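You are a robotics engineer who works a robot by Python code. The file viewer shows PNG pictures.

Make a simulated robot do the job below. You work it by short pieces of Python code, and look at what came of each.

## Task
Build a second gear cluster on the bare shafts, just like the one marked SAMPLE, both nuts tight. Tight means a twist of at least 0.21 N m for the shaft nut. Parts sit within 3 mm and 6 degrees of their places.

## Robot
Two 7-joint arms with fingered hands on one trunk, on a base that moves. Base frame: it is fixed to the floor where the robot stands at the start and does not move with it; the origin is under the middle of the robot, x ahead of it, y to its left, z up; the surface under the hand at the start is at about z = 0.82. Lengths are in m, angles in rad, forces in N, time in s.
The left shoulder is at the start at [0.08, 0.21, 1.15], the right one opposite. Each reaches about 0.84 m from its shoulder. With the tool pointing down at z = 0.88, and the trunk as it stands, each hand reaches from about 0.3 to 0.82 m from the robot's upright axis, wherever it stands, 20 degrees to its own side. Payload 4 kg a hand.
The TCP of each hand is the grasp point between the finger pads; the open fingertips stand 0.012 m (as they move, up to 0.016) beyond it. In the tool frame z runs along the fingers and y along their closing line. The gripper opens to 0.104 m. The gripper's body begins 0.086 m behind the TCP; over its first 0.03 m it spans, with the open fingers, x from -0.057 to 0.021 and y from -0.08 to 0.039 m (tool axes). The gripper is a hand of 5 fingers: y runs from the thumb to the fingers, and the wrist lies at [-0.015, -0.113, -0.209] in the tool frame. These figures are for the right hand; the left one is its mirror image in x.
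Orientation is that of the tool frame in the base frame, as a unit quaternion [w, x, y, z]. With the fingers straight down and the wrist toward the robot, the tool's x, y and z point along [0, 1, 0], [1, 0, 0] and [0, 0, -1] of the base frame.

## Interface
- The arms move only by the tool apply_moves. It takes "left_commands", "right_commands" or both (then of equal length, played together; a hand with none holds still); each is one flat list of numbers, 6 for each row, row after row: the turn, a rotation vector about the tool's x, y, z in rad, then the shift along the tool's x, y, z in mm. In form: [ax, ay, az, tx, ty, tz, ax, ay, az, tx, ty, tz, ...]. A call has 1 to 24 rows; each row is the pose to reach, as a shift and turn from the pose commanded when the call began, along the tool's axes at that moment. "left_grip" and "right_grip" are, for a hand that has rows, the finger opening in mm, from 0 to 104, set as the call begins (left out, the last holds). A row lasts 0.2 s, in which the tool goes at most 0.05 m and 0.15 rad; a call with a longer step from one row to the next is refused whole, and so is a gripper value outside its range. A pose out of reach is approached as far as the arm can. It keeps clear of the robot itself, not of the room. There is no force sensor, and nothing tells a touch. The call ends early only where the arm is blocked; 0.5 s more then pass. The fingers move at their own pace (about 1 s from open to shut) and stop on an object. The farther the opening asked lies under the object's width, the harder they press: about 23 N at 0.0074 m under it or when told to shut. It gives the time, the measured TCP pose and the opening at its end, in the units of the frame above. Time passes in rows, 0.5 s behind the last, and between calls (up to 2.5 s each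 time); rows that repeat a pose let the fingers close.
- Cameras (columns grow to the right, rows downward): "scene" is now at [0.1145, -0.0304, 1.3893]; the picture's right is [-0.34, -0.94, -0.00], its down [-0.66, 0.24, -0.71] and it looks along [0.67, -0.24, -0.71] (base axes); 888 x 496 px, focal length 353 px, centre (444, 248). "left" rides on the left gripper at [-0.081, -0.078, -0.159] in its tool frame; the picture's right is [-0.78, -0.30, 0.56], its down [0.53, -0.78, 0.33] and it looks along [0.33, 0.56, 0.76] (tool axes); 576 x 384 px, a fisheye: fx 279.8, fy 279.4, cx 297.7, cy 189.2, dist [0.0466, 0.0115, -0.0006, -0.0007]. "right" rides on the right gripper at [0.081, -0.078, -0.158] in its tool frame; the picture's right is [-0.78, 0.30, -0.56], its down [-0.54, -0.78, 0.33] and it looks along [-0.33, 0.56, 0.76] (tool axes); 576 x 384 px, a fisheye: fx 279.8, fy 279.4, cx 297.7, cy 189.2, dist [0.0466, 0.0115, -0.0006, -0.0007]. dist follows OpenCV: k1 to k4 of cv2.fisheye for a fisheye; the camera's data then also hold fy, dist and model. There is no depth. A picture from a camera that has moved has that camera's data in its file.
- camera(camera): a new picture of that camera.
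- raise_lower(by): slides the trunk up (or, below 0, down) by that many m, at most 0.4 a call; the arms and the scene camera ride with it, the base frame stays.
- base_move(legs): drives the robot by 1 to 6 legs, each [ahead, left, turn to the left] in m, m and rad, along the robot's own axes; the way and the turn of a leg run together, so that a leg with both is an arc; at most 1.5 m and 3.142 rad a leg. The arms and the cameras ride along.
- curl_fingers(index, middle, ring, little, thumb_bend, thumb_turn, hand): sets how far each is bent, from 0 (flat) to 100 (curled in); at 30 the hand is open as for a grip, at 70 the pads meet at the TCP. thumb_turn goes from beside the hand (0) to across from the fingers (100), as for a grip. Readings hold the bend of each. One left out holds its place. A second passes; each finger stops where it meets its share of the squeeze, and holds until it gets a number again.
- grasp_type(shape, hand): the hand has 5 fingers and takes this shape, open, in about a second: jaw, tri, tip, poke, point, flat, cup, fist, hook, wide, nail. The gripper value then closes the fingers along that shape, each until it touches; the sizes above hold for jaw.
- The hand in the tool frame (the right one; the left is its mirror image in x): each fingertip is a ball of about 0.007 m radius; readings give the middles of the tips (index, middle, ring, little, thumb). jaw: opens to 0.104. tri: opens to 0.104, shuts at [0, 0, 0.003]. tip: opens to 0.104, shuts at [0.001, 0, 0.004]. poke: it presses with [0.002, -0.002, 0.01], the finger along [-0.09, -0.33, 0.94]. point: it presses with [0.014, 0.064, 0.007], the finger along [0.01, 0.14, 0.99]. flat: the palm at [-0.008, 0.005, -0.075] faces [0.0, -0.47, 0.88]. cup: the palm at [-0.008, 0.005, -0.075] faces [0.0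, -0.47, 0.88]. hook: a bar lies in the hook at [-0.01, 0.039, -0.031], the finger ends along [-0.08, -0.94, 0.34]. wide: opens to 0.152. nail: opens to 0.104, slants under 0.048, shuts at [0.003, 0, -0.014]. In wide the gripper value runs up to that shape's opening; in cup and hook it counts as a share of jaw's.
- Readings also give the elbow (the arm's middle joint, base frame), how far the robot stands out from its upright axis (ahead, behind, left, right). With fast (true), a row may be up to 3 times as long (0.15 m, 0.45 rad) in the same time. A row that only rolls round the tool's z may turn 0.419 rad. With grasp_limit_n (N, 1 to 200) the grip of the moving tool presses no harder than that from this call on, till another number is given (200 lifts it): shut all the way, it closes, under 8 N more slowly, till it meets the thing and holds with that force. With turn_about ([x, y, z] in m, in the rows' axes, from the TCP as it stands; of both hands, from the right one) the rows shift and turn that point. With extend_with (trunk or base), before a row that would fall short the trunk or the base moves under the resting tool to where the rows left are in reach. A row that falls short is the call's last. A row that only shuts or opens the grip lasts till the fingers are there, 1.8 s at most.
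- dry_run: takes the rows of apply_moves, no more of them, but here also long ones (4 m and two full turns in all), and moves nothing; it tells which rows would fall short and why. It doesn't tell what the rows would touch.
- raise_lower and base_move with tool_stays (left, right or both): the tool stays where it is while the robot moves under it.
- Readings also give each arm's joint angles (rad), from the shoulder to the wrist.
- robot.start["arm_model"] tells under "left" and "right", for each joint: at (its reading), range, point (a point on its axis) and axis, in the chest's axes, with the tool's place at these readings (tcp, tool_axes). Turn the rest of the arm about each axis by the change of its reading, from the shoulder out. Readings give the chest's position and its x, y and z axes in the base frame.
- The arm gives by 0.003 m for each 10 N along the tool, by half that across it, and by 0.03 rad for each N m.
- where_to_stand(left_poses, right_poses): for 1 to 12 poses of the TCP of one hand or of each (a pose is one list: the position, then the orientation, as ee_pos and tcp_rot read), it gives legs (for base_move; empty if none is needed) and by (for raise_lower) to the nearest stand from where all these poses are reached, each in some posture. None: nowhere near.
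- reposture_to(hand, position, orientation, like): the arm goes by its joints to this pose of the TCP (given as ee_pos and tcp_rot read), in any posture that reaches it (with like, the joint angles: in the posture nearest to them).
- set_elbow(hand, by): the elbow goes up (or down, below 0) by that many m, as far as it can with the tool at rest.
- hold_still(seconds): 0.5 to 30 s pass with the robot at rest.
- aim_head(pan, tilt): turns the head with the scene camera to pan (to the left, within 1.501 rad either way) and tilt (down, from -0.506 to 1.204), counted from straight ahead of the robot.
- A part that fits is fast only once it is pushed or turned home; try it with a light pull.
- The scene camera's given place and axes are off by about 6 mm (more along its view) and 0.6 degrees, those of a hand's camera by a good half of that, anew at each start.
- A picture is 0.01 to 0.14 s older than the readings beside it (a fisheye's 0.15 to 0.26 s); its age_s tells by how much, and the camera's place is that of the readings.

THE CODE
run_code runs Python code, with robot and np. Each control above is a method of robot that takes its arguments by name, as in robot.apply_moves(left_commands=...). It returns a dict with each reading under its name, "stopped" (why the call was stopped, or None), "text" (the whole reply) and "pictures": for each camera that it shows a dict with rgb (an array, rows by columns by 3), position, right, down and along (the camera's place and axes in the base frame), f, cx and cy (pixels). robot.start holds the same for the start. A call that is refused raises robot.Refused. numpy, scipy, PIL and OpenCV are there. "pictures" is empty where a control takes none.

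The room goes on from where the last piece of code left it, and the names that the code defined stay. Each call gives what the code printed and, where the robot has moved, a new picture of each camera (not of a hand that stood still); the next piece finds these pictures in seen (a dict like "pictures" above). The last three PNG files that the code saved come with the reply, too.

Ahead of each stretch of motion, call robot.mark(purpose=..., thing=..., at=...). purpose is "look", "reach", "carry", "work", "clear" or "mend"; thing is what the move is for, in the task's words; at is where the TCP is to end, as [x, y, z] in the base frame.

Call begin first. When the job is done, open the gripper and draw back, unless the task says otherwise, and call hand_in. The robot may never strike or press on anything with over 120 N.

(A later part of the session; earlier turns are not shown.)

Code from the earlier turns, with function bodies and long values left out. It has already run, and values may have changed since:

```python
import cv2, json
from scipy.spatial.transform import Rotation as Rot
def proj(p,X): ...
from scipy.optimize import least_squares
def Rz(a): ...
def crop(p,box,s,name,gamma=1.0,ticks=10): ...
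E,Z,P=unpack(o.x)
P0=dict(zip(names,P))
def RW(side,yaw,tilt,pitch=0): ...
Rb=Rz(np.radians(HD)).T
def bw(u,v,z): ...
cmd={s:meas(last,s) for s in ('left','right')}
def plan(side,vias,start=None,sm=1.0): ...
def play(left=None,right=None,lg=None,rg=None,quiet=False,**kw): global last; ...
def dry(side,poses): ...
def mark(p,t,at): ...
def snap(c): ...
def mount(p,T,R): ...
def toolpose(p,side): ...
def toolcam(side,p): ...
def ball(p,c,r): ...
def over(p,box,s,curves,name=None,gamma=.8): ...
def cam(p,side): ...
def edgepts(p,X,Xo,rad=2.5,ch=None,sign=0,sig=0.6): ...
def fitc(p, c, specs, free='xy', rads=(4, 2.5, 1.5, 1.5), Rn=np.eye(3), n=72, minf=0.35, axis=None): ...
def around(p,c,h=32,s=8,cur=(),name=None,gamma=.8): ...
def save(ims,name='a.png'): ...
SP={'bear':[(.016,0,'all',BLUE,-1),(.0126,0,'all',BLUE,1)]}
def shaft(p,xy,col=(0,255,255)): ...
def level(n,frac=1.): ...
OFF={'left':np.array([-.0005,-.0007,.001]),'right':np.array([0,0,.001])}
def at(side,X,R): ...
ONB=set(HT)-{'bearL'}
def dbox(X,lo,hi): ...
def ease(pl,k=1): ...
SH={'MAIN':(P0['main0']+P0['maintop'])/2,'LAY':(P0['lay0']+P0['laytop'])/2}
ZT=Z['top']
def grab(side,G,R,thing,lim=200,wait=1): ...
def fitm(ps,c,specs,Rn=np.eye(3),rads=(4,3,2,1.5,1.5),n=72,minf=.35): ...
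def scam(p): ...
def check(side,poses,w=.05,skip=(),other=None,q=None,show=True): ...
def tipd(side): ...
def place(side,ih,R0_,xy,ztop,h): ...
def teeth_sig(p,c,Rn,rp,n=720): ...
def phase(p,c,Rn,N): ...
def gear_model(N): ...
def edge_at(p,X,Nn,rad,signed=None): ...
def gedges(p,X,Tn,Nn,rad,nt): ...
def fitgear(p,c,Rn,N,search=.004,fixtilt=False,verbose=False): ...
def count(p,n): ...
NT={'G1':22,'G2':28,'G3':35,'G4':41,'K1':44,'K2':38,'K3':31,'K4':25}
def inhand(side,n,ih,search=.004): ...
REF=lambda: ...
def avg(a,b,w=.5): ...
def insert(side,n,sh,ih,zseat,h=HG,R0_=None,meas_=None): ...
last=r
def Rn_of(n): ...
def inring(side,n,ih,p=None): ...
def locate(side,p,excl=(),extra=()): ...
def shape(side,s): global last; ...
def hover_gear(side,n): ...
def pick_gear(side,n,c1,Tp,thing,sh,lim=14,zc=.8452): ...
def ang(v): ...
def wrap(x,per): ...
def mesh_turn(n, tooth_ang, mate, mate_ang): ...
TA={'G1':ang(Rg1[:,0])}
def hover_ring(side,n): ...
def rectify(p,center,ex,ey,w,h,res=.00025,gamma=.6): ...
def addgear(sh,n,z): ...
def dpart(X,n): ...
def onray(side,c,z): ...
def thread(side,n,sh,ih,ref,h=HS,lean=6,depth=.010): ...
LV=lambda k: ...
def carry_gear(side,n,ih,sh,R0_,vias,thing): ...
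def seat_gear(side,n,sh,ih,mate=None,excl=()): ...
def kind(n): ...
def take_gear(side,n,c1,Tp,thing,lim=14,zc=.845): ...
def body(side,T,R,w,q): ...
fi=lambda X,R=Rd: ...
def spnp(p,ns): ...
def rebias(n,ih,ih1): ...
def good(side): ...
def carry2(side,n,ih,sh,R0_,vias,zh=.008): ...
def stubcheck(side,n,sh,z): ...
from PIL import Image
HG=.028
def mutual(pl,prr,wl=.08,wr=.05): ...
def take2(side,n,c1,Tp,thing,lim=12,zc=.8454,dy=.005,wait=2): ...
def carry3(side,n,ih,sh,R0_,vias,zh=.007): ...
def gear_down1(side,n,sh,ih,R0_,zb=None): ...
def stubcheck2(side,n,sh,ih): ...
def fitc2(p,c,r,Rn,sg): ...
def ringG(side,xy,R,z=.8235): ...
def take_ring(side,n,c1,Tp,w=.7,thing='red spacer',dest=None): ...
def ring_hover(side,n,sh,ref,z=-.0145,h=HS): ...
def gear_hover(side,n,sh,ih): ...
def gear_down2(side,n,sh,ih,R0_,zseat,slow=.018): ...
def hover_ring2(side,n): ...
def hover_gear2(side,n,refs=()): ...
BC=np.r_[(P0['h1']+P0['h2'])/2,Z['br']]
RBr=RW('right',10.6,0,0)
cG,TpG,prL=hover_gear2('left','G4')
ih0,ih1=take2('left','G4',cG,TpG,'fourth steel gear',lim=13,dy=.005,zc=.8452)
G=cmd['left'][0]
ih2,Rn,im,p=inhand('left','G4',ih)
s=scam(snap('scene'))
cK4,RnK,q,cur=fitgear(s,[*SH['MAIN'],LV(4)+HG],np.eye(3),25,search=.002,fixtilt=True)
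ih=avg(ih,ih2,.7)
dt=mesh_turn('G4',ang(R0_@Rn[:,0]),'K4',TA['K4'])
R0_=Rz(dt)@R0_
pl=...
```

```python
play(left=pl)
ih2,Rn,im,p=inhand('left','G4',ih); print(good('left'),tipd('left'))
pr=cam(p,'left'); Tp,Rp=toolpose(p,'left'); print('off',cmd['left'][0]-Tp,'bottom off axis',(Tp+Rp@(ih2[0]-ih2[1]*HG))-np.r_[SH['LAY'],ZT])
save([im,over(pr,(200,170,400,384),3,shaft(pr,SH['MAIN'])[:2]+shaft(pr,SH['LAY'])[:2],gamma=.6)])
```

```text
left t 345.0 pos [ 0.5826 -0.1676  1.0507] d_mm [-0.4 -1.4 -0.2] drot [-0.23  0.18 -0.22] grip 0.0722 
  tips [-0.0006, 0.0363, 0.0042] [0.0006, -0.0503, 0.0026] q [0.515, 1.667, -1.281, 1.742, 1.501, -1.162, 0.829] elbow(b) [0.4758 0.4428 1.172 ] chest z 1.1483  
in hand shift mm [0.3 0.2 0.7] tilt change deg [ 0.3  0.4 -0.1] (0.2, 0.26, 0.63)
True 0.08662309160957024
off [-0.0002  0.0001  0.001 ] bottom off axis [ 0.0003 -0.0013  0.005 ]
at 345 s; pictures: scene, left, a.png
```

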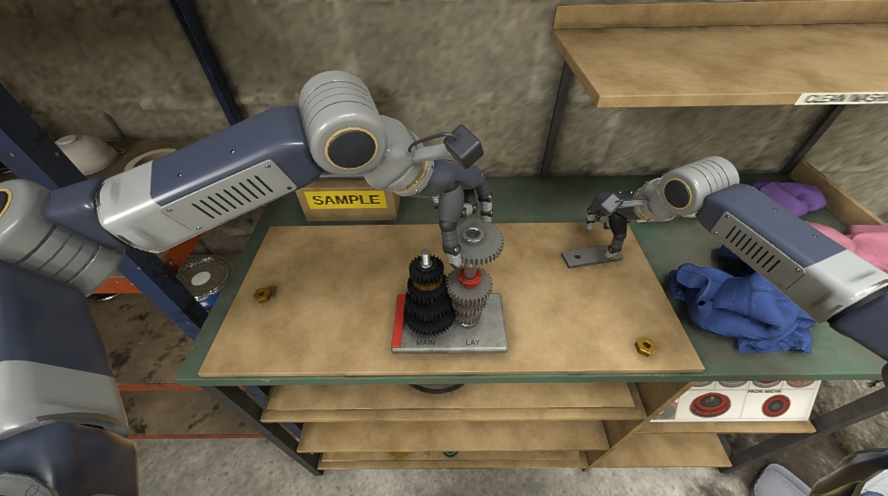

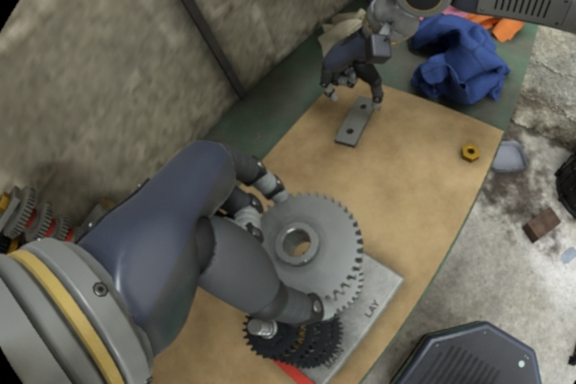

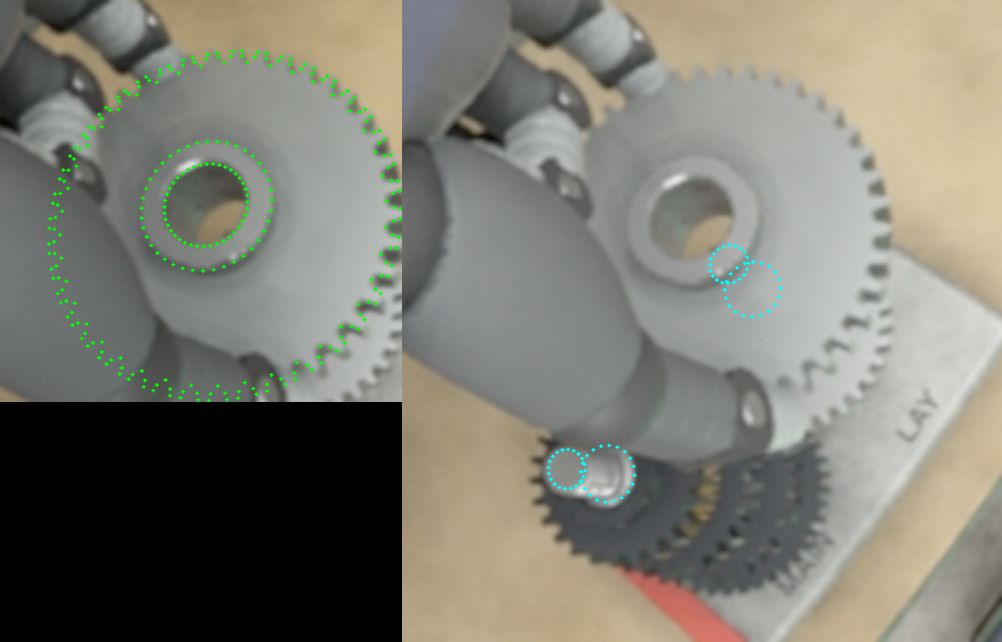

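```python
cK4,RnK,q,cur=fitgear(pr,[*SH['MAIN'],LV(4)+HG],np.eye(3),25,search=0,fixtilt=True); dph=wrap(ang(RnK[:,0])-TA['K4'],2*np.pi/25); print(cK4,q,dph*25/2/np.pi)
around(pr,cK4,50,5,cur,'b.png',gamma=.5)
OFF['left']=np.array([.0001,-.0005,.0006]); ih=avg(ih,ih2,.8); R0_=cmd['left'][1]; R0_=level(R0_@ih[1])@R0_
dt=mesh_turn('G4',ang(R0_@Rn[:,0]),'K4',TA['K4']); R0_=Rz(dt)@R0_; print(np.degrees(dt))
gear_down1('left','G4','LAY',ih,R0_)
d,ih2,Rn=stubcheck2('left','G4','LAY',ih)
```

```text
[ 0.6029 -0.0977  0.9963] (0.15, 0.25, 0.48) -0.04807754905332483
-0.38166496997702165
left t 346.2 pos [ 0.5843 -0.166   1.0203] d_mm [ 1.6 -0.5 -1.1] drot [-0.21  0.18  0.18] grip 0.0722 
  tips [-0.0006, 0.0363, 0.0042] [0.0006, -0.0503, 0.0026] q [0.531, 1.602, -1.337, 1.78, 1.422, -1.115, 0.838] elbow(b) [0.4774 0.4472 1.1533] chest z 1.1483  
in hand shift mm [0.2 0.2 0.4] tilt change deg [ 0.4  0.7 -0.1] (0.22, 0.26, 0.59)
gear top - stub top [0.9 0.8 3. ] stub vs expected [-0.8 -0.7 -0. ] axis [ 0.7 -0.3] 0.23
at 346 s; pictures: scene, left, b.png, a.png
```

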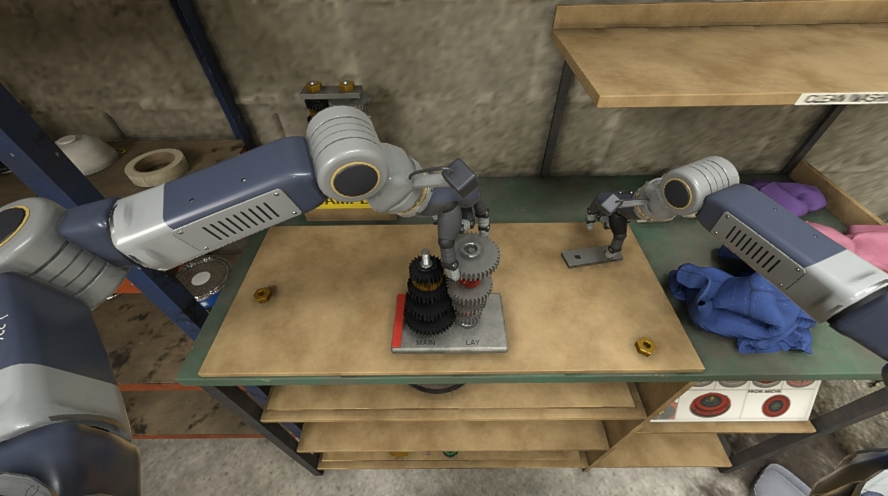

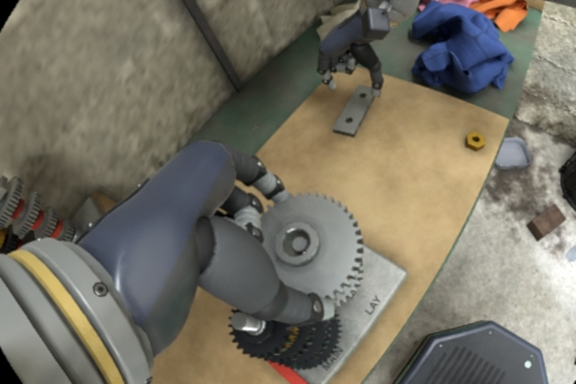

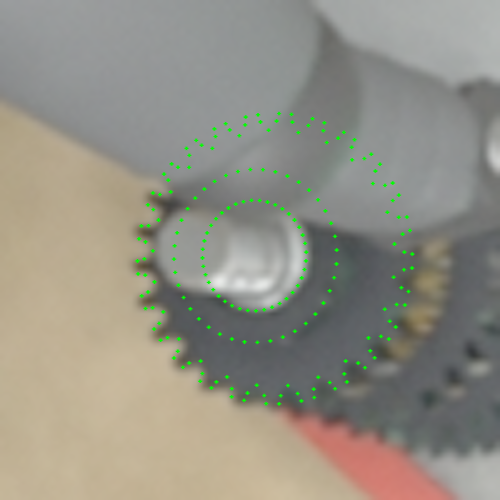

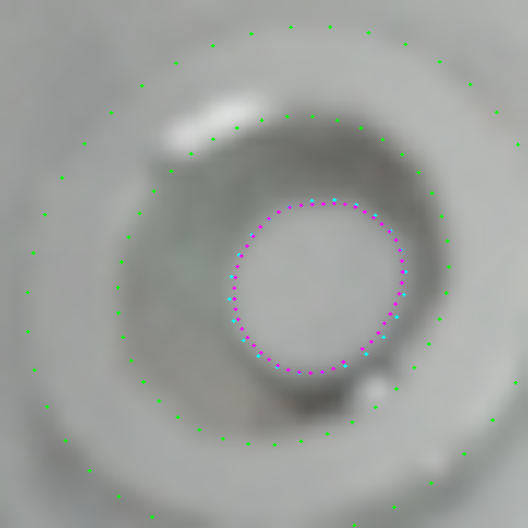

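```python
TA['K4']+=dph*.7
OFF['left']=OFF['left']+[-.0007,-.0007,0]; ih=avg(ih,ih2,.5); R0_=level(R0_@ih[1])@R0_
dt=mesh_turn('G4',ang(R0_@Rn[:,0]),'K4',TA['K4']); R0_=Rz(dt)@R0_; print(np.degrees(dt))
ok=gear_down2('left','G4','LAY',ih,R0_,LV(4)+.0005); print(ok)
s=snap('scene'); crop(s,(380,220,540,360),5,'b.png',gamma=.7);
```

```text
0.3977366684902411
left t 347.3 pos [ 0.5836 -0.1657  1.0116] d_mm [ 1.6  0.4 -0.1] drot [-0.26  0.1  -0.05] grip 0.0722 
  tips [-0.0006, 0.0363, 0.0042] [0.0006, -0.0503, 0.0026] q [0.532, 1.574, -1.372, 1.796, 1.375, -1.087, 0.852] elbow(b) [0.4746 0.451  1.1514] chest z 1.1534  
in hand shift mm [-0.3 -0.1 -0.6] tilt change deg [-0.3 -0.   0.1] (0.22, 0.27, 0.61)
left t 349.1 pos [ 0.5819 -0.1652  0.9912] d_mm [-0.1  0.9 -0.5] drot [-0.13  0.03 -0.16] grip 0.0722 
  tips [-0.0006, 0.0363, 0.0042] [0.0006, -0.0503, 0.0026] q [0.538, 1.529, -1.412, 1.81, 1.318, -1.058, 0.86] elbow(b) [0.4757 0.4479 1.1385] chest z 1.1534  
in hand shift mm [-0.6 -0.3 -1. ] tilt change deg [-1.   1.   0.4] (0.19, 0.27, 0.52)
True
at 349 s; pictures: scene, left, a.png, b.png
```

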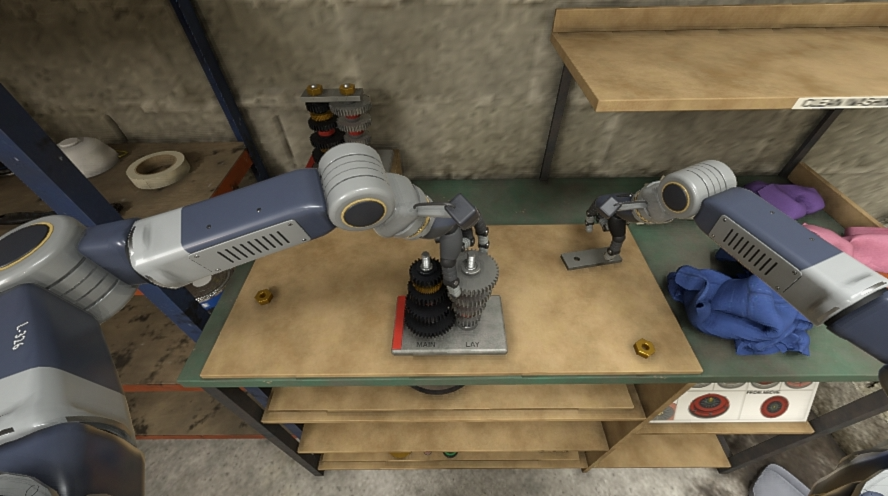

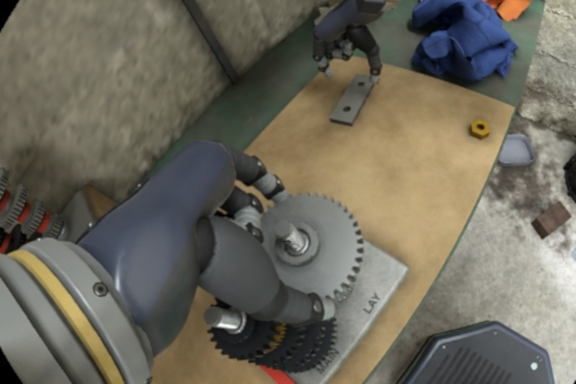

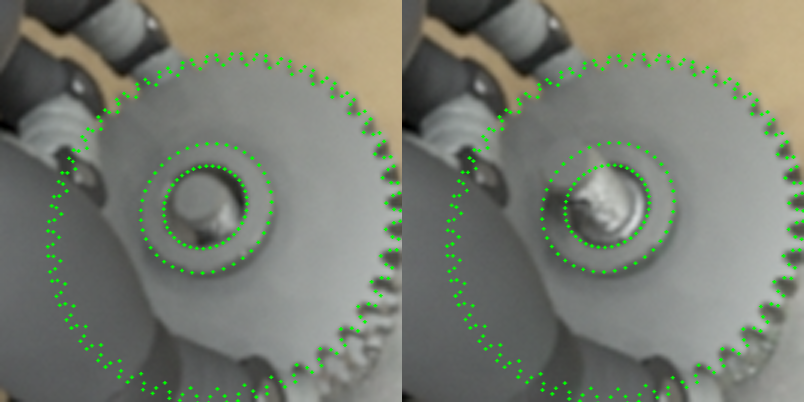

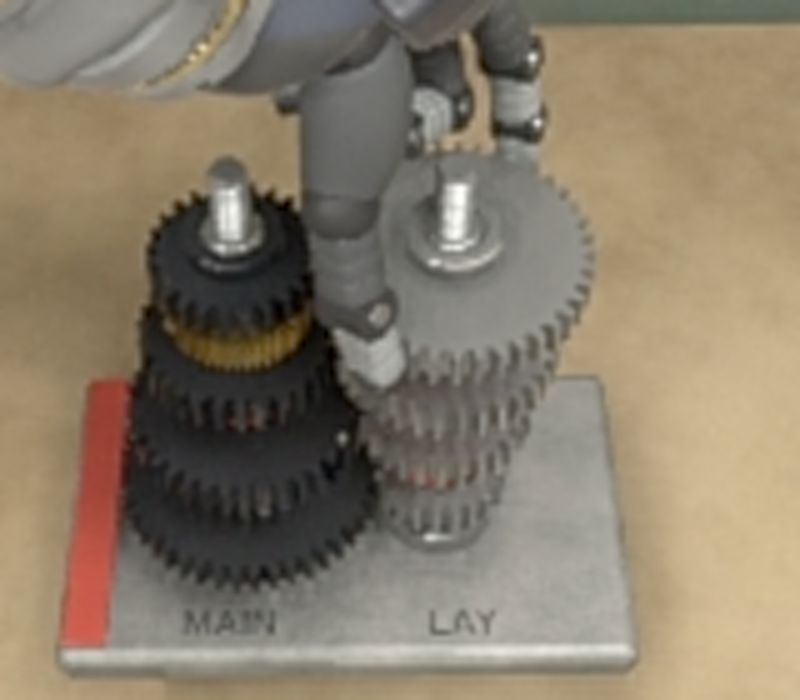

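```python
addgear('LAY','G4',LV(4))
s=scam(snap('scene')); pL=cam(snap('left'),'left')
ex_,ey_=bw(0,-1,0),bw(1,0,0)
ims=[rectify(pp,np.r_[P0[n],Z['nut']],ex_,ey_,.06,.06,res=.00015) for pp,n in ((s,'nutL'),(s,'nutR'),(pL,'nutR'))]
for a in ims: cv2.drawMarker(a,(200,200),(0,255,0),cv2.MARKER_CROSS,14,1); cv2.circle(a,(200,200),int(.014/.00015),(0,255,0),1)
save(ims); crop(s,(295,75,385,135),12,'b.png',gamma=.7)
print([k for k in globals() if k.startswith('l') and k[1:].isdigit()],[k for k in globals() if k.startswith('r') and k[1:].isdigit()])
```

```text
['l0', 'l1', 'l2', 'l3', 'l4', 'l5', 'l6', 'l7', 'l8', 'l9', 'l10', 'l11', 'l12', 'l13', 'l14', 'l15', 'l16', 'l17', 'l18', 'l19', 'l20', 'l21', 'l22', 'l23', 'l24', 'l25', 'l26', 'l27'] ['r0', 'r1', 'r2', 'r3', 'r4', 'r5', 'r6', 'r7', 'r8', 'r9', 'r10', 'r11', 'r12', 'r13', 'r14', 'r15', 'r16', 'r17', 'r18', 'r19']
at 349 s; pictures: a.png, b.png
```

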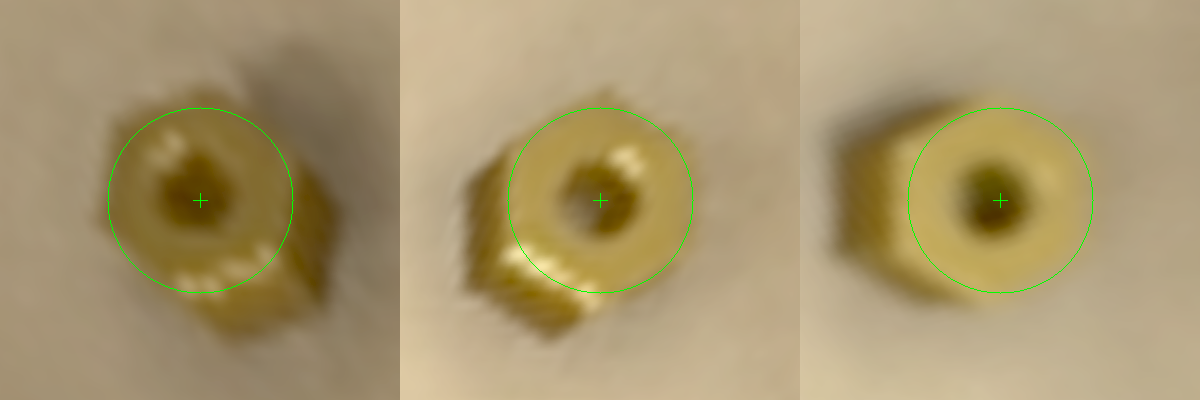

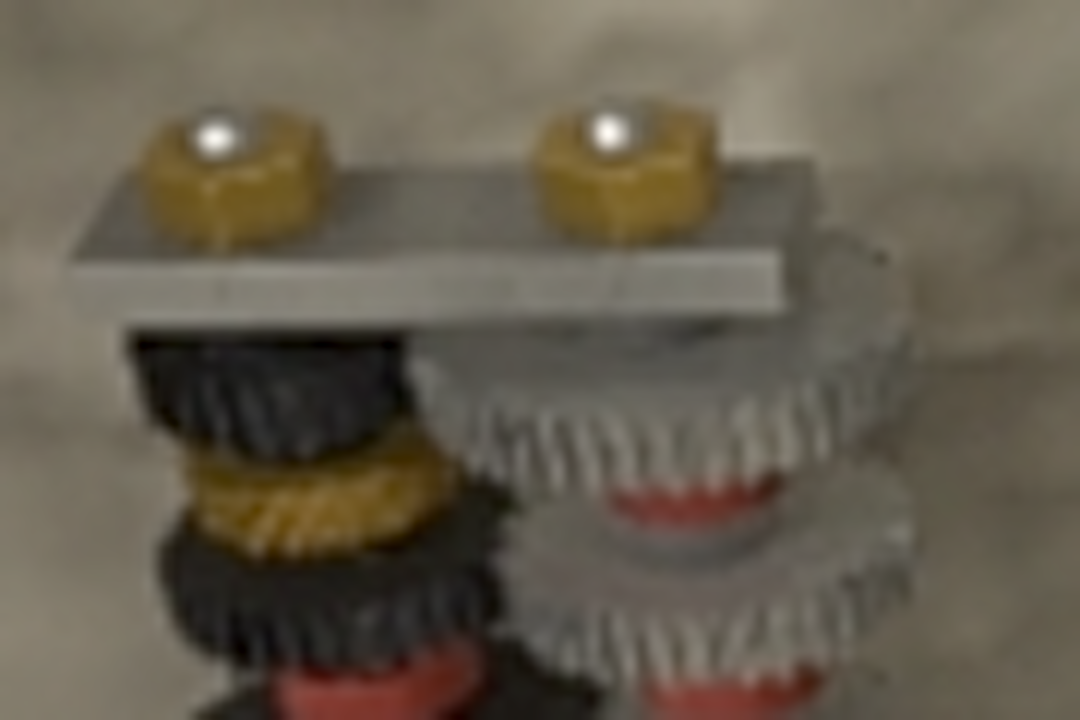

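```python
T,R=cmd['left']; OFF['left']=np.array([0,-.0008,.0004])
RN=RW('left',14,0,0); HN=at('left',[*P0['nutL'],.872],RN)
pll=[cmd['left']]*2+plan('left',[(T+[0,0,.06],R,.03),(bw(.62,.16,1.06),RW('left',-20,12,0),.044),(HN+bw(0,-.03,.07),RN,.046),(HN+[0,0,.014],RN,.03),(HN,RN,.01)],sm=1.5)
check('left',pll,.1); print(np.round(np.array([Rb@t for t,_ in pll]),3)[:9])
mark('clear','fourth steel gear',HN)
play(left=ease(pll,1),lg=98)
mark('reach','bridge plate',at('right',[*BC[:2],.838],RBr)); shape('right','tri'); print(last['right_fingertips'],last['right_grip_width'])
s=snap('scene'); crop(s,(380,220,540,360),5,'b.png',gamma=.7);
```

```text
18 rows; ik err 0.0000 margin 0.53; LAYstack -0(r0 s4), LAY 8(r0 s8), MAIN 21(r0 s12), MAINstack 23(r0 s5)
[[0.604 0.033 0.992]
 [0.604 0.033 0.992]
 [0.604 0.033 1.002]
 [0.604 0.033 1.029]
 [0.606 0.048 1.049]
 [0.611 0.086 1.055]
 [0.616 0.129 1.058]
 [0.622 0.172 1.052]
 [0.63  0.212 1.035]]
left t 354.5 pos [0.7697 0.1903 0.8761] d_mm [-1.5 -0.4  0.7] drot [-0.07  0.25 -0.33] grip 0.093 
  tips [0.0001, 0.0562, 0.0035] [0.0001, -0.0572, 0.0024] q [1.292, 1.412, -1.67, 1.733, 0.934, -1.025, 0.841] elbow(b) [0.2916 0.5692 1.1071] chest z 1.15  
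[[0.0081, 0.0583, 0.003], [-0.0087, 0.0522, 0.0038], [-0.025, -0.007, -0.0562], [-0.0363, -0.008, -0.0629], [0.0002, -0.0594, 0.0031]] 0.0938
at 355 s; pictures: scene, right, left, b.png
```

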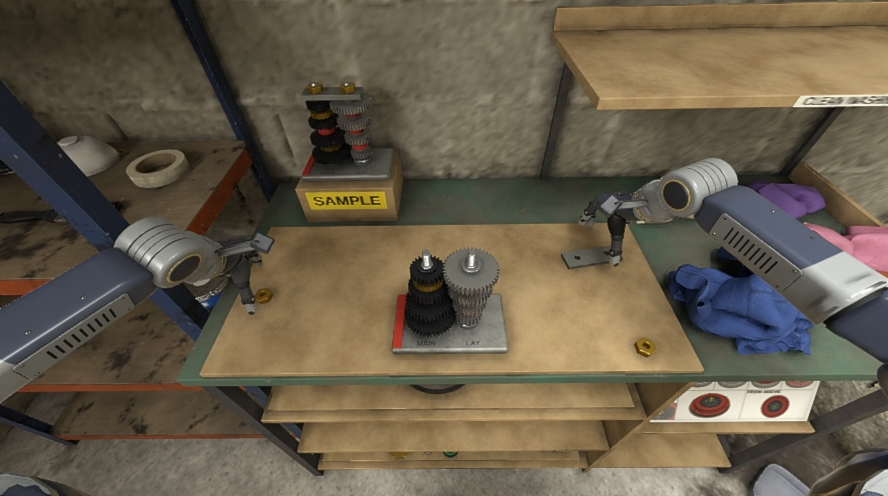

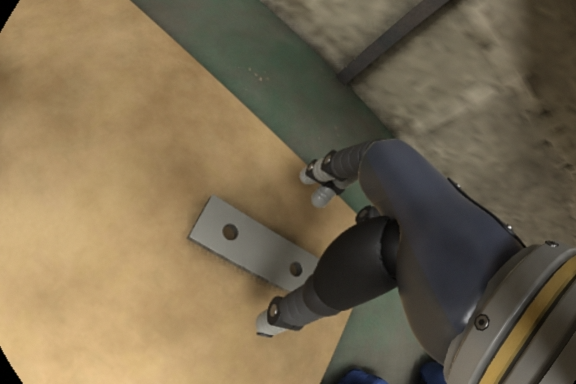

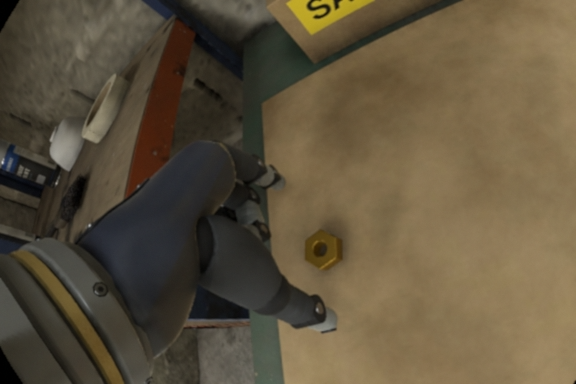

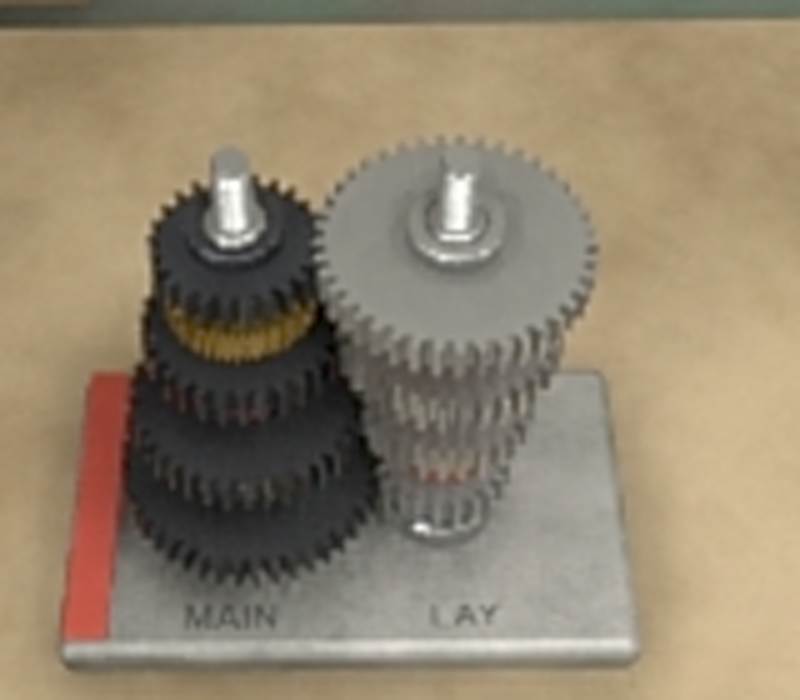

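```python
s=scam(snap('scene'))
cur=[]
for n,sh in (('K4','MAIN'),('G4','LAY')):
    c,Rn_,q,cu=fitgear(s,[*SH[sh],LV(4)+HG],np.eye(3),NT[n],search=.002,fixtilt=True); d=c-s['position']
    t=((np.r_[SH[sh],0]-s['position'])[:2]@d[:2])/(d[:2]@d[:2]); c2=s['position']+d*t; print(n,c,'on axis',c2,q)
    cur+=cu
    ct=fitc(s,[*SH[sh],ZT],SP['top'],'xy',rads=(2,1.5))[0]; d=ct-s['position']; t=((np.r_[SH[sh],0]-s['position'])[:2]@d[:2])/(d[:2]@d[:2]); print(' stub top',s['position']+d*t)
a=crop(s,(400,240,505,300),10,None,gamma=.7); b=over(s,(400,240,505,300),10,cur,None,gamma=.7); Image.fromarray(np.vstack([a,b])).save('a.png')
p=snap('right'); pr=cam(p,'right'); Tp,Rp=toolpose(p,'right')
hs=[fitc(pr,np.r_[P0[h],Z['br']],SP['hole'],'xyr') for h in ('h1','h2')]
for h_,n in zip(hs,('h1','h2')): print(h_[0],h_[1],h_[2],h_[0][:2]-P0[n])
print(np.linalg.norm(hs[0][0]-hs[1][0]),'off',cmd['right'][0]-Tp)
over(pr,(180,185,330,300),7,hs[0][3]+hs[1][3],'b.png',gamma=.7);
```

```text
K4 [ 0.5937 -0.0981  1.0096] on axis [ 0.5999 -0.0996  1.0022] (0.22, 0.42, 0.79)
 stub top [ 0.5999 -0.0995  1.0292]
G4 [ 0.574  -0.1599  1.0068] on axis [ 0.5785 -0.162   1.0011] (0.16, 0.5, 0.78)
 stub top [ 0.578  -0.163   1.0263]
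[ 0.6441 -0.4374  0.8414] [0.0065] 0.04181323767962791 [ 0.001  -0.0009]
[ 0.634  -0.5026  0.8414] [0.0064] 0.04725889524039837 [-0.0013 -0.0007]
0.06595332092735794 off [ 0.0025 -0.0016  0.0014]
at 359 s; pictures: a.png, b.png
```

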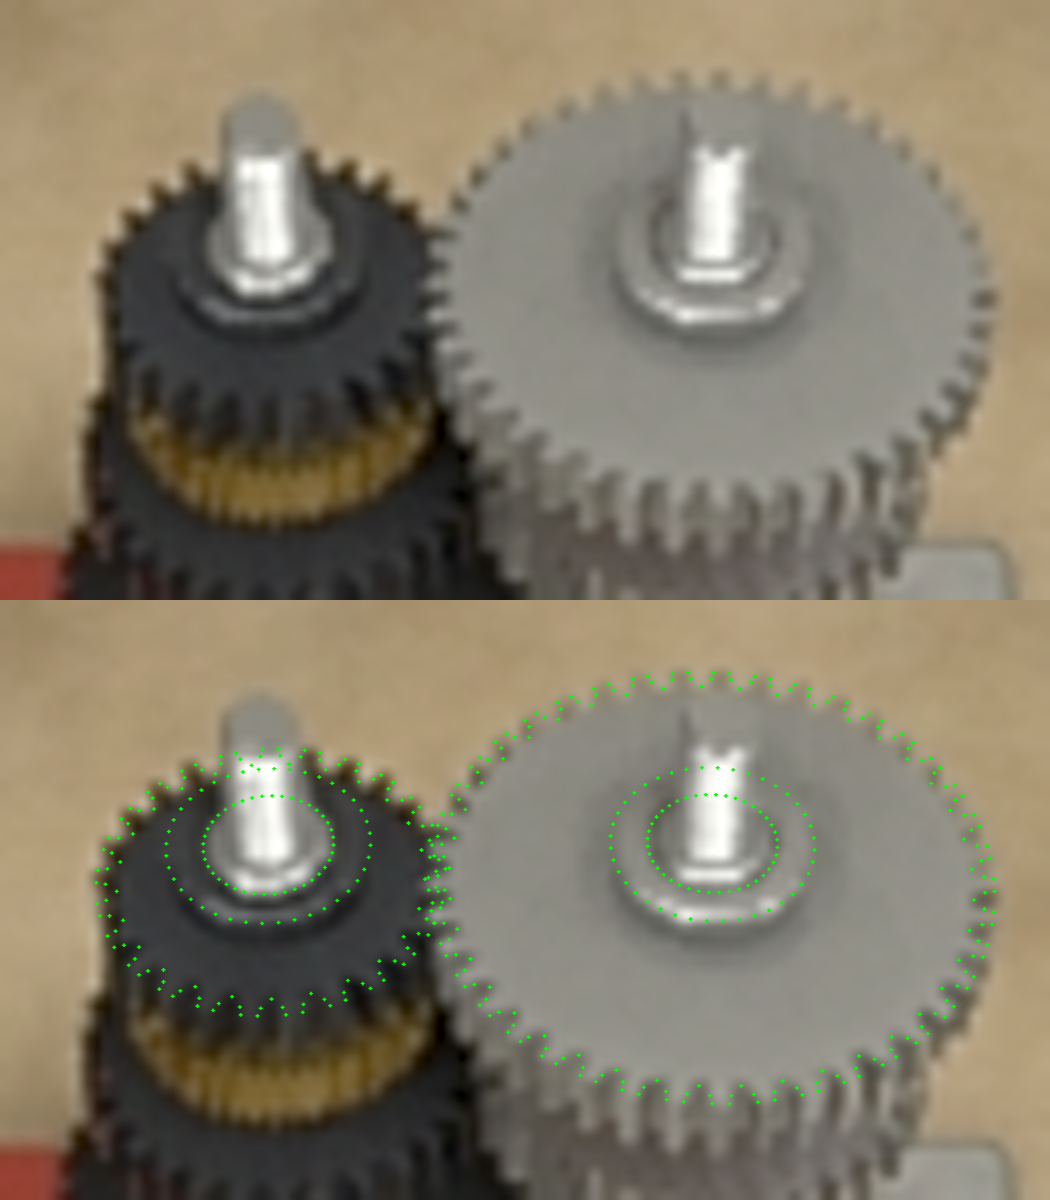

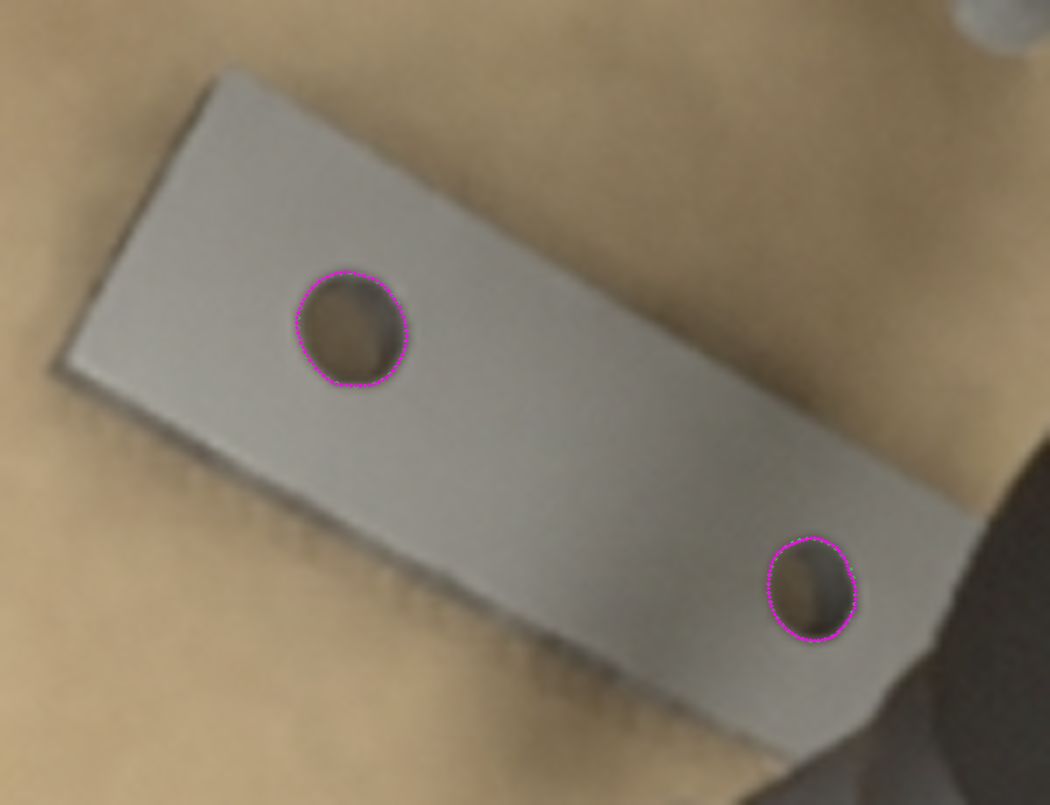

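```python
H1,H2=hs[0][0],hs[1][0]; BC=(H1+H2)/2; xh=(H1-H2)/np.linalg.norm(H1-H2)
off=cmd['right'][0]-Tp; OFF['right']=np.r_[off[:2],.001]
zt=np.array([0,0,-1.]); RBr=np.array([xh,np.cross(zt,xh),zt]).T; print(np.degrees(ang(Rb@RBr[:,1])))
GB=np.r_[BC[:2],.8388+.0035]+RBr[:,1]*.001+OFF['right']
mark('reach','bridge plate',GB)
play(right=ease(plan('right',[(GB+[0,0,.01],RBr,.014),(GB,RBr,.005)])),rg=56); print(last['right_fingertips'])
r=play(right=[cmd['right']]*3,rg=0,grasp_limit_n=14); print(last['right_fingertips'],last['right_bend'])
```

```text
10.259811615214224
right t 360.0 pos [ 0.6411 -0.4696  0.8434] d_mm [-1.4  2.1  0.1] drot [0.17 0.15 0.08] grip 0.0559 
  tips [0.0081, 0.0344, 0.0034] [0.0001, -0.0359, 0.0029] q [0.976, 1.278, -1.541, 1.318, 1.154, -0.892, 0.215] elbow(b) [ 0.3721 -0.3883  1.0609] chest z 1.1493  
[[0.0081, 0.0344, 0.0034], [-0.0085, 0.0346, 0.0036], [-0.0243, -0.0061, -0.0544], [-0.0356, -0.0076, -0.062], [0.0001, -0.0359, 0.0029]]
right t 361.3 pos [ 0.642  -0.4699  0.8445] d_mm [-0.5  1.8  1.2] drot [ 0.07 -0.09  0.24] grip 0.0384 
  tips [0.0089, 0.0248, 0.0048] [-0.0007, -0.0314, 0.0033] q [0.977, 1.278, -1.539, 1.318, 1.152, -0.89, 0.215] elbow(b) [ 0.3721 -0.3883  1.0609] chest z 1.1492  
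[[0.0089, 0.0248, 0.0048], [-0.0088, 0.0249, 0.0038], [-0.0243, -0.0061, -0.0544], [-0.0356, -0.0076, -0.062], [-0.0007, -0.0314, 0.0033]] [56.0, 56.0, 95.0, 96.0, 53.0, 100.0]
at 361 s; pictures: scene, right
```

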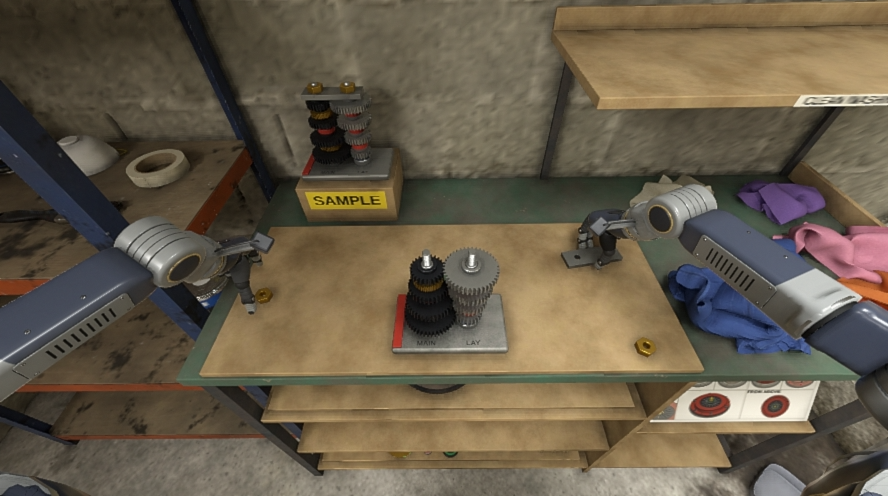

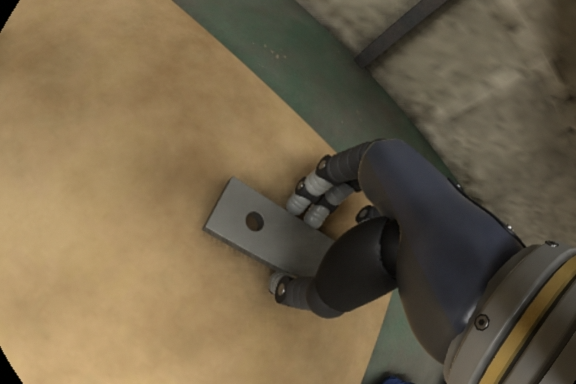

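```python
def plate_model(W=.02,L=.06):
    t=np.linspace(0,1,30)[:,None]
    segs=[((L-.003,W,0),(.018,W,0),(0,1,0)),((L-.003,-W,0),(.012,-W,0),(0,-1,0)),((L,-W+.003,0),(L,W-.003,0),(1,0,0)),((-.012,W,0),(-.02,W,0),(0,1,0))]
    P=[np.array(a)*(1-t)+np.array(b)*t for a,b,n in segs]; N=[np.tile(n,(30,1)) for a,b,n in segs]
    th=np.linspace(0,2*np.pi,48,endpoint=False); c=np.c_[np.cos(th),np.sin(th),0*th]
    return np.vstack(P+[c*.0065+[.033,0,0]]),np.vstack(N+[c]),np.r_[[0]*30,[1]*30,[2]*30,[3]*30,[4]*48]
def fitplate(p,c,Rn,rads=(5,3,2,1.5,1.5),wt=0,wz=0,use=(0,1,2,3,4)):
    # Rn: x along plate (toward MAIN hole), z up
    P,N,k=plate_model(); P=P*[1,-1,1]; N=N*[1,-1,1]; c=np.array(c,float); c0=c.copy(); Rn0=Rn.copy()
    for rad in rads:
        X=c+P@Rn.T; e,nn,w=edgepts(p,X,X+N@Rn.T*.001,rad,None,0); m=np.isin(k,use)
        for j in range(5): m[k==j]&=w[k==j]>max(1.5,.4*np.percentile(w[k==j],75))
        un=lambda x:(c+x[:3],Rn@Rot.from_rotvec(x[3:]*20).as_matrix())
        def g(x):
            c2,R2=un(x); r=((proj(p,c2+P@R2.T)-e)*nn).sum(1)[m]; kk=.3*rad/1.5
            return np.r_[np.sign(r)*kk*np.sqrt(np.log1p((r/kk)**2)),x*20,wt*np.degrees(R2[:,2]-Rn0[:,2]),wz*1000*(c2-c0)@Rn0[:,2]]
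        o=least_squares(g,np.zeros(6),x_scale=1e-3); c,Rn=un(o.x)
    return c,Rn,float(np.median(np.abs(o.fun[:m.sum()]))),[(p,c+P@Rn.T),(None,e[m],(255,0,255))]
p=snap('right'); tc=toolcam('right',p); print(tipd('right'))
Rn0=np.diag([1,-1,-1.]); cP0=np.array([0,-.003,.0025])
cP,RnP,e,cur=fitplate(tc,cP0,Rn0,wt=3); print(cP,np.degrees(Rot.from_matrix(RnP@Rn0.T).as_rotvec()),e)
c2,R2,e,cur2=fitplate(tc,cP,RnP); print(c2,np.degrees(Rot.from_matrix(R2@Rn0.T).as_rotvec()),e)
ft=np.array(last['right_fingertips'])
over(tc,(195,165,345,305),7,cur+[(tc,ball(tc,ft[i],.007),(0,255,255)) for i in (0,1,4)],'a.png',gamma=.7);
```

```text
0.0570337619309826
[-0.0008 -0.0014  0.0033] [-0.0408 -0.0228 -0.1706] 0.09282881381028736
[-0.0009 -0.0013  0.0036] [-0.6642 -0.5786  0.1362] 0.07820575383927236
at 362 s; pictures: a.png
```

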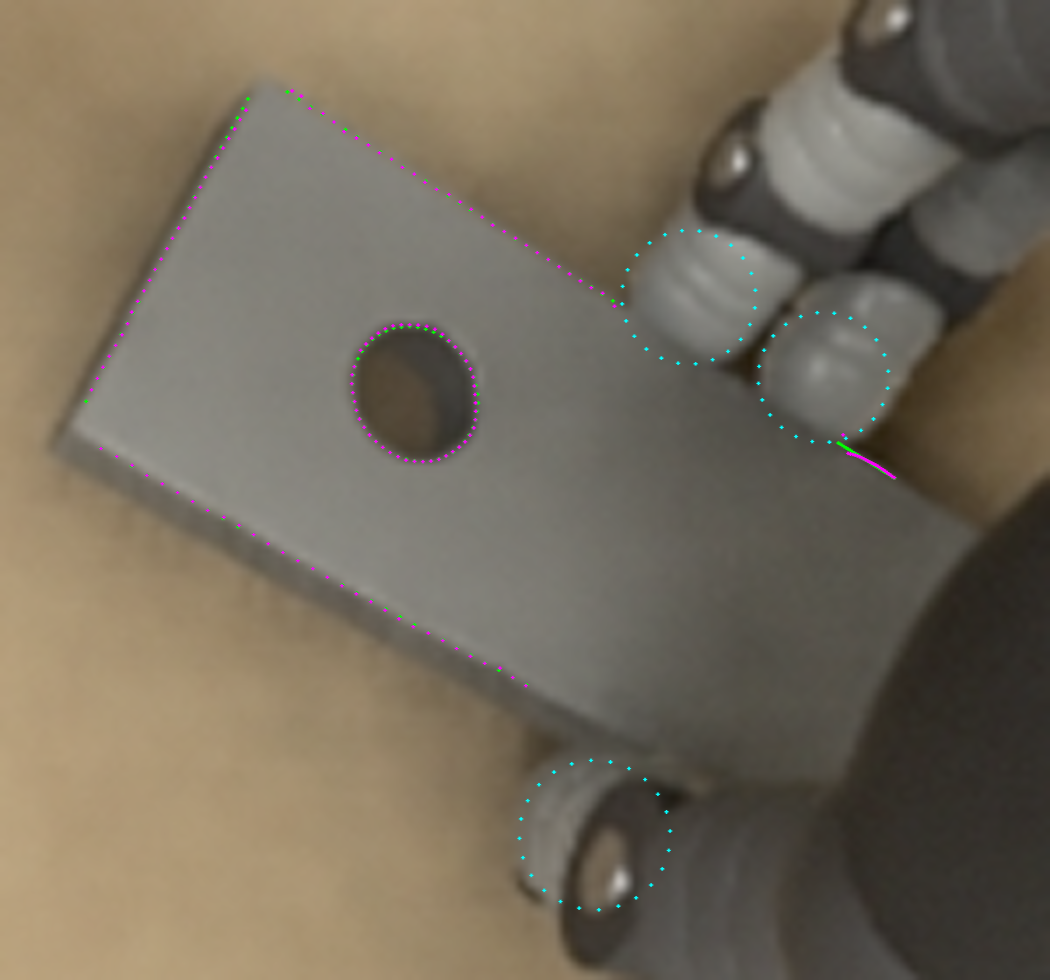

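```python
T,R=cmd['right']
r=play(right=[(T+[0,0,.001],R)]*4); print(last['right_fingertips'],last['right_bend'])
def inplate(c,Rn,wt=0,name='a.png'):
    p=snap('right'); tc=toolcam('right',p); c2,R2,e,cur=fitplate(tc,c,Rn,wt=wt)
    print('plate in hand',np.round(c2*1000,1),'rot deg',np.round(np.degrees(Rot.from_matrix(R2@np.diag([1,-1,-1.])).as_rotvec()),2),round(e,2))
    ft=np.array(last['right_fingertips']); over(tc,(195,165,345,305),6,cur+[(tc,ball(tc,ft[i],.007),(0,255,255)) for i in (0,1,4)],name,gamma=.7); return c2,R2,p
cP,RnP,p=inplate(cP,RnP)
```

```text
right t 362.5 pos [ 0.64   -0.468   0.8443] d_mm [-2.5  3.7  0. ] drot [ 0.34  0.14 -0.08] grip 0.0321 
  tips [0.0079, 0.022, 0.0057] [-0.0002, -0.028, 0.003] q [0.979, 1.279, -1.539, 1.321, 1.154, -0.894, 0.215] elbow(b) [ 0.3721 -0.3883  1.0609] chest z 1.1492  
[[0.0079, 0.022, 0.0057], [-0.0089, 0.0214, 0.0044], [-0.0247, -0.0075, -0.0625], [-0.0358, -0.0081, -0.0686], [-0.0002, -0.028, 0.003]] [58.0, 59.0, 100.0, 100.0, 55.0, 100.0]
plate in hand [-1.2 -2.6  3.4] rot deg [-0.4  -0.53 -1.06] 0.08
at 363 s; pictures: scene, right, a.png
```

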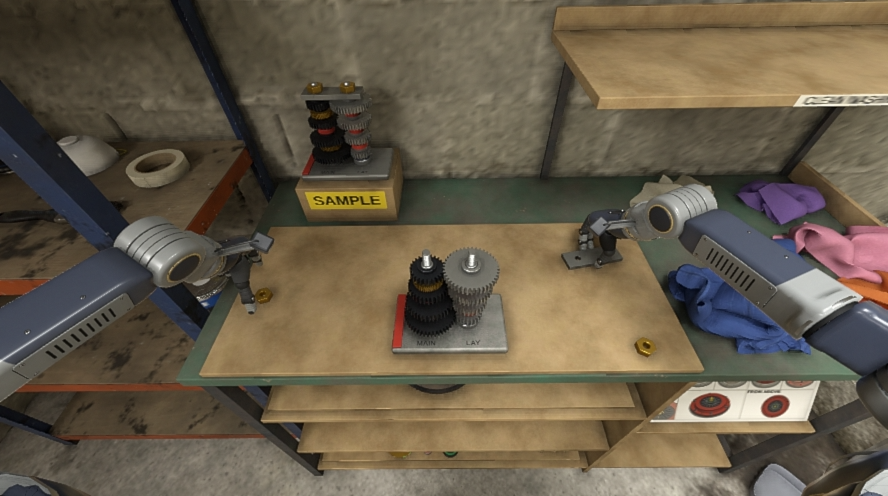

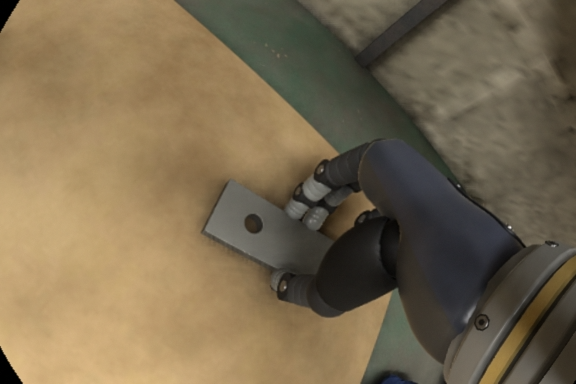

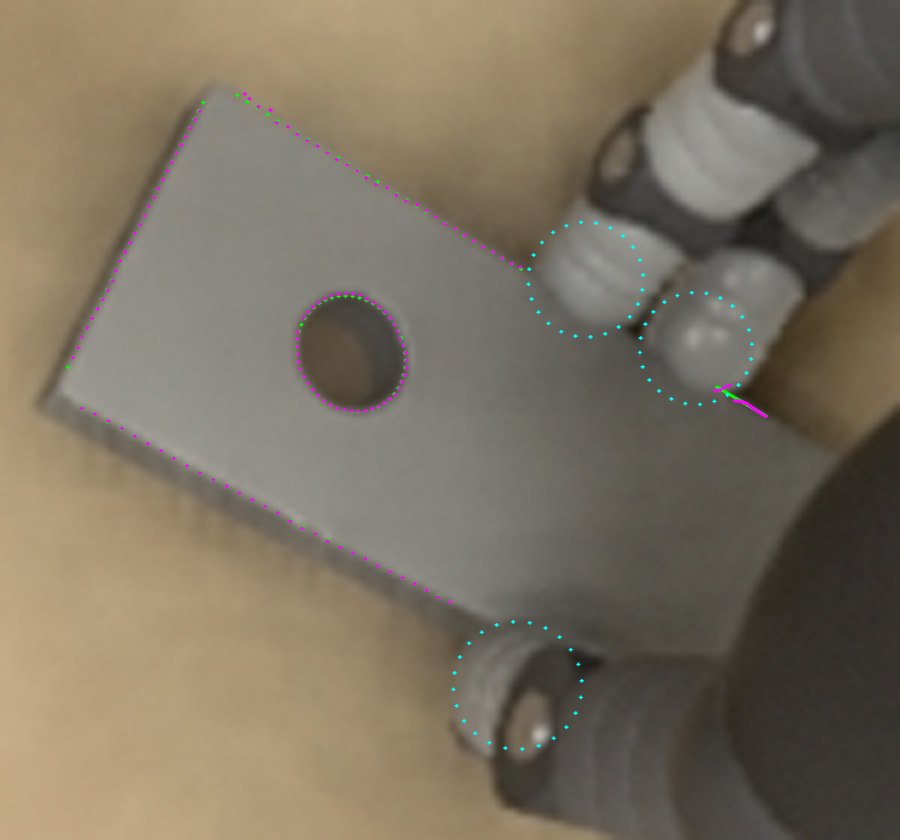

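```python
cP1,RnP1=cP,RnP
mark('carry','bridge plate',[*(SH['MAIN']+SH['LAY'])/2,1.016])
G=cmd['right'][0]
play(right=ease(plan('right',[(G+[0,0,.008],None,.008),(G+[0,0,.03],None,.012)]))); print(last['right_fingertips'])
cP,RnP,p=inplate(cP,RnP)
```

```text
right t 363.7 pos [ 0.639  -0.4703  0.8753] d_mm [-3.5  1.4  1. ] drot [ 0.19  0.31 -0.08] grip 0.0321 
  tips [0.0085, 0.0205, 0.0055] [-0.0002, -0.028, 0.003] q [0.983, 1.325, -1.496, 1.349, 1.187, -0.956, 0.216] elbow(b) [ 0.3741 -0.3914  1.0737] chest z 1.1492  
[[0.0085, 0.0205, 0.0055], [-0.0089, 0.0214, 0.0044], [-0.0251, -0.005, -0.0651], [-0.0367, -0.0056, -0.0711], [-0.0002, -0.028, 0.003]]
plate in hand [-1.2 -2.7  3.1] rot deg [-0.9  -0.96 -0.84] 0.15
at 364 s; pictures: scene, right, a.png
```

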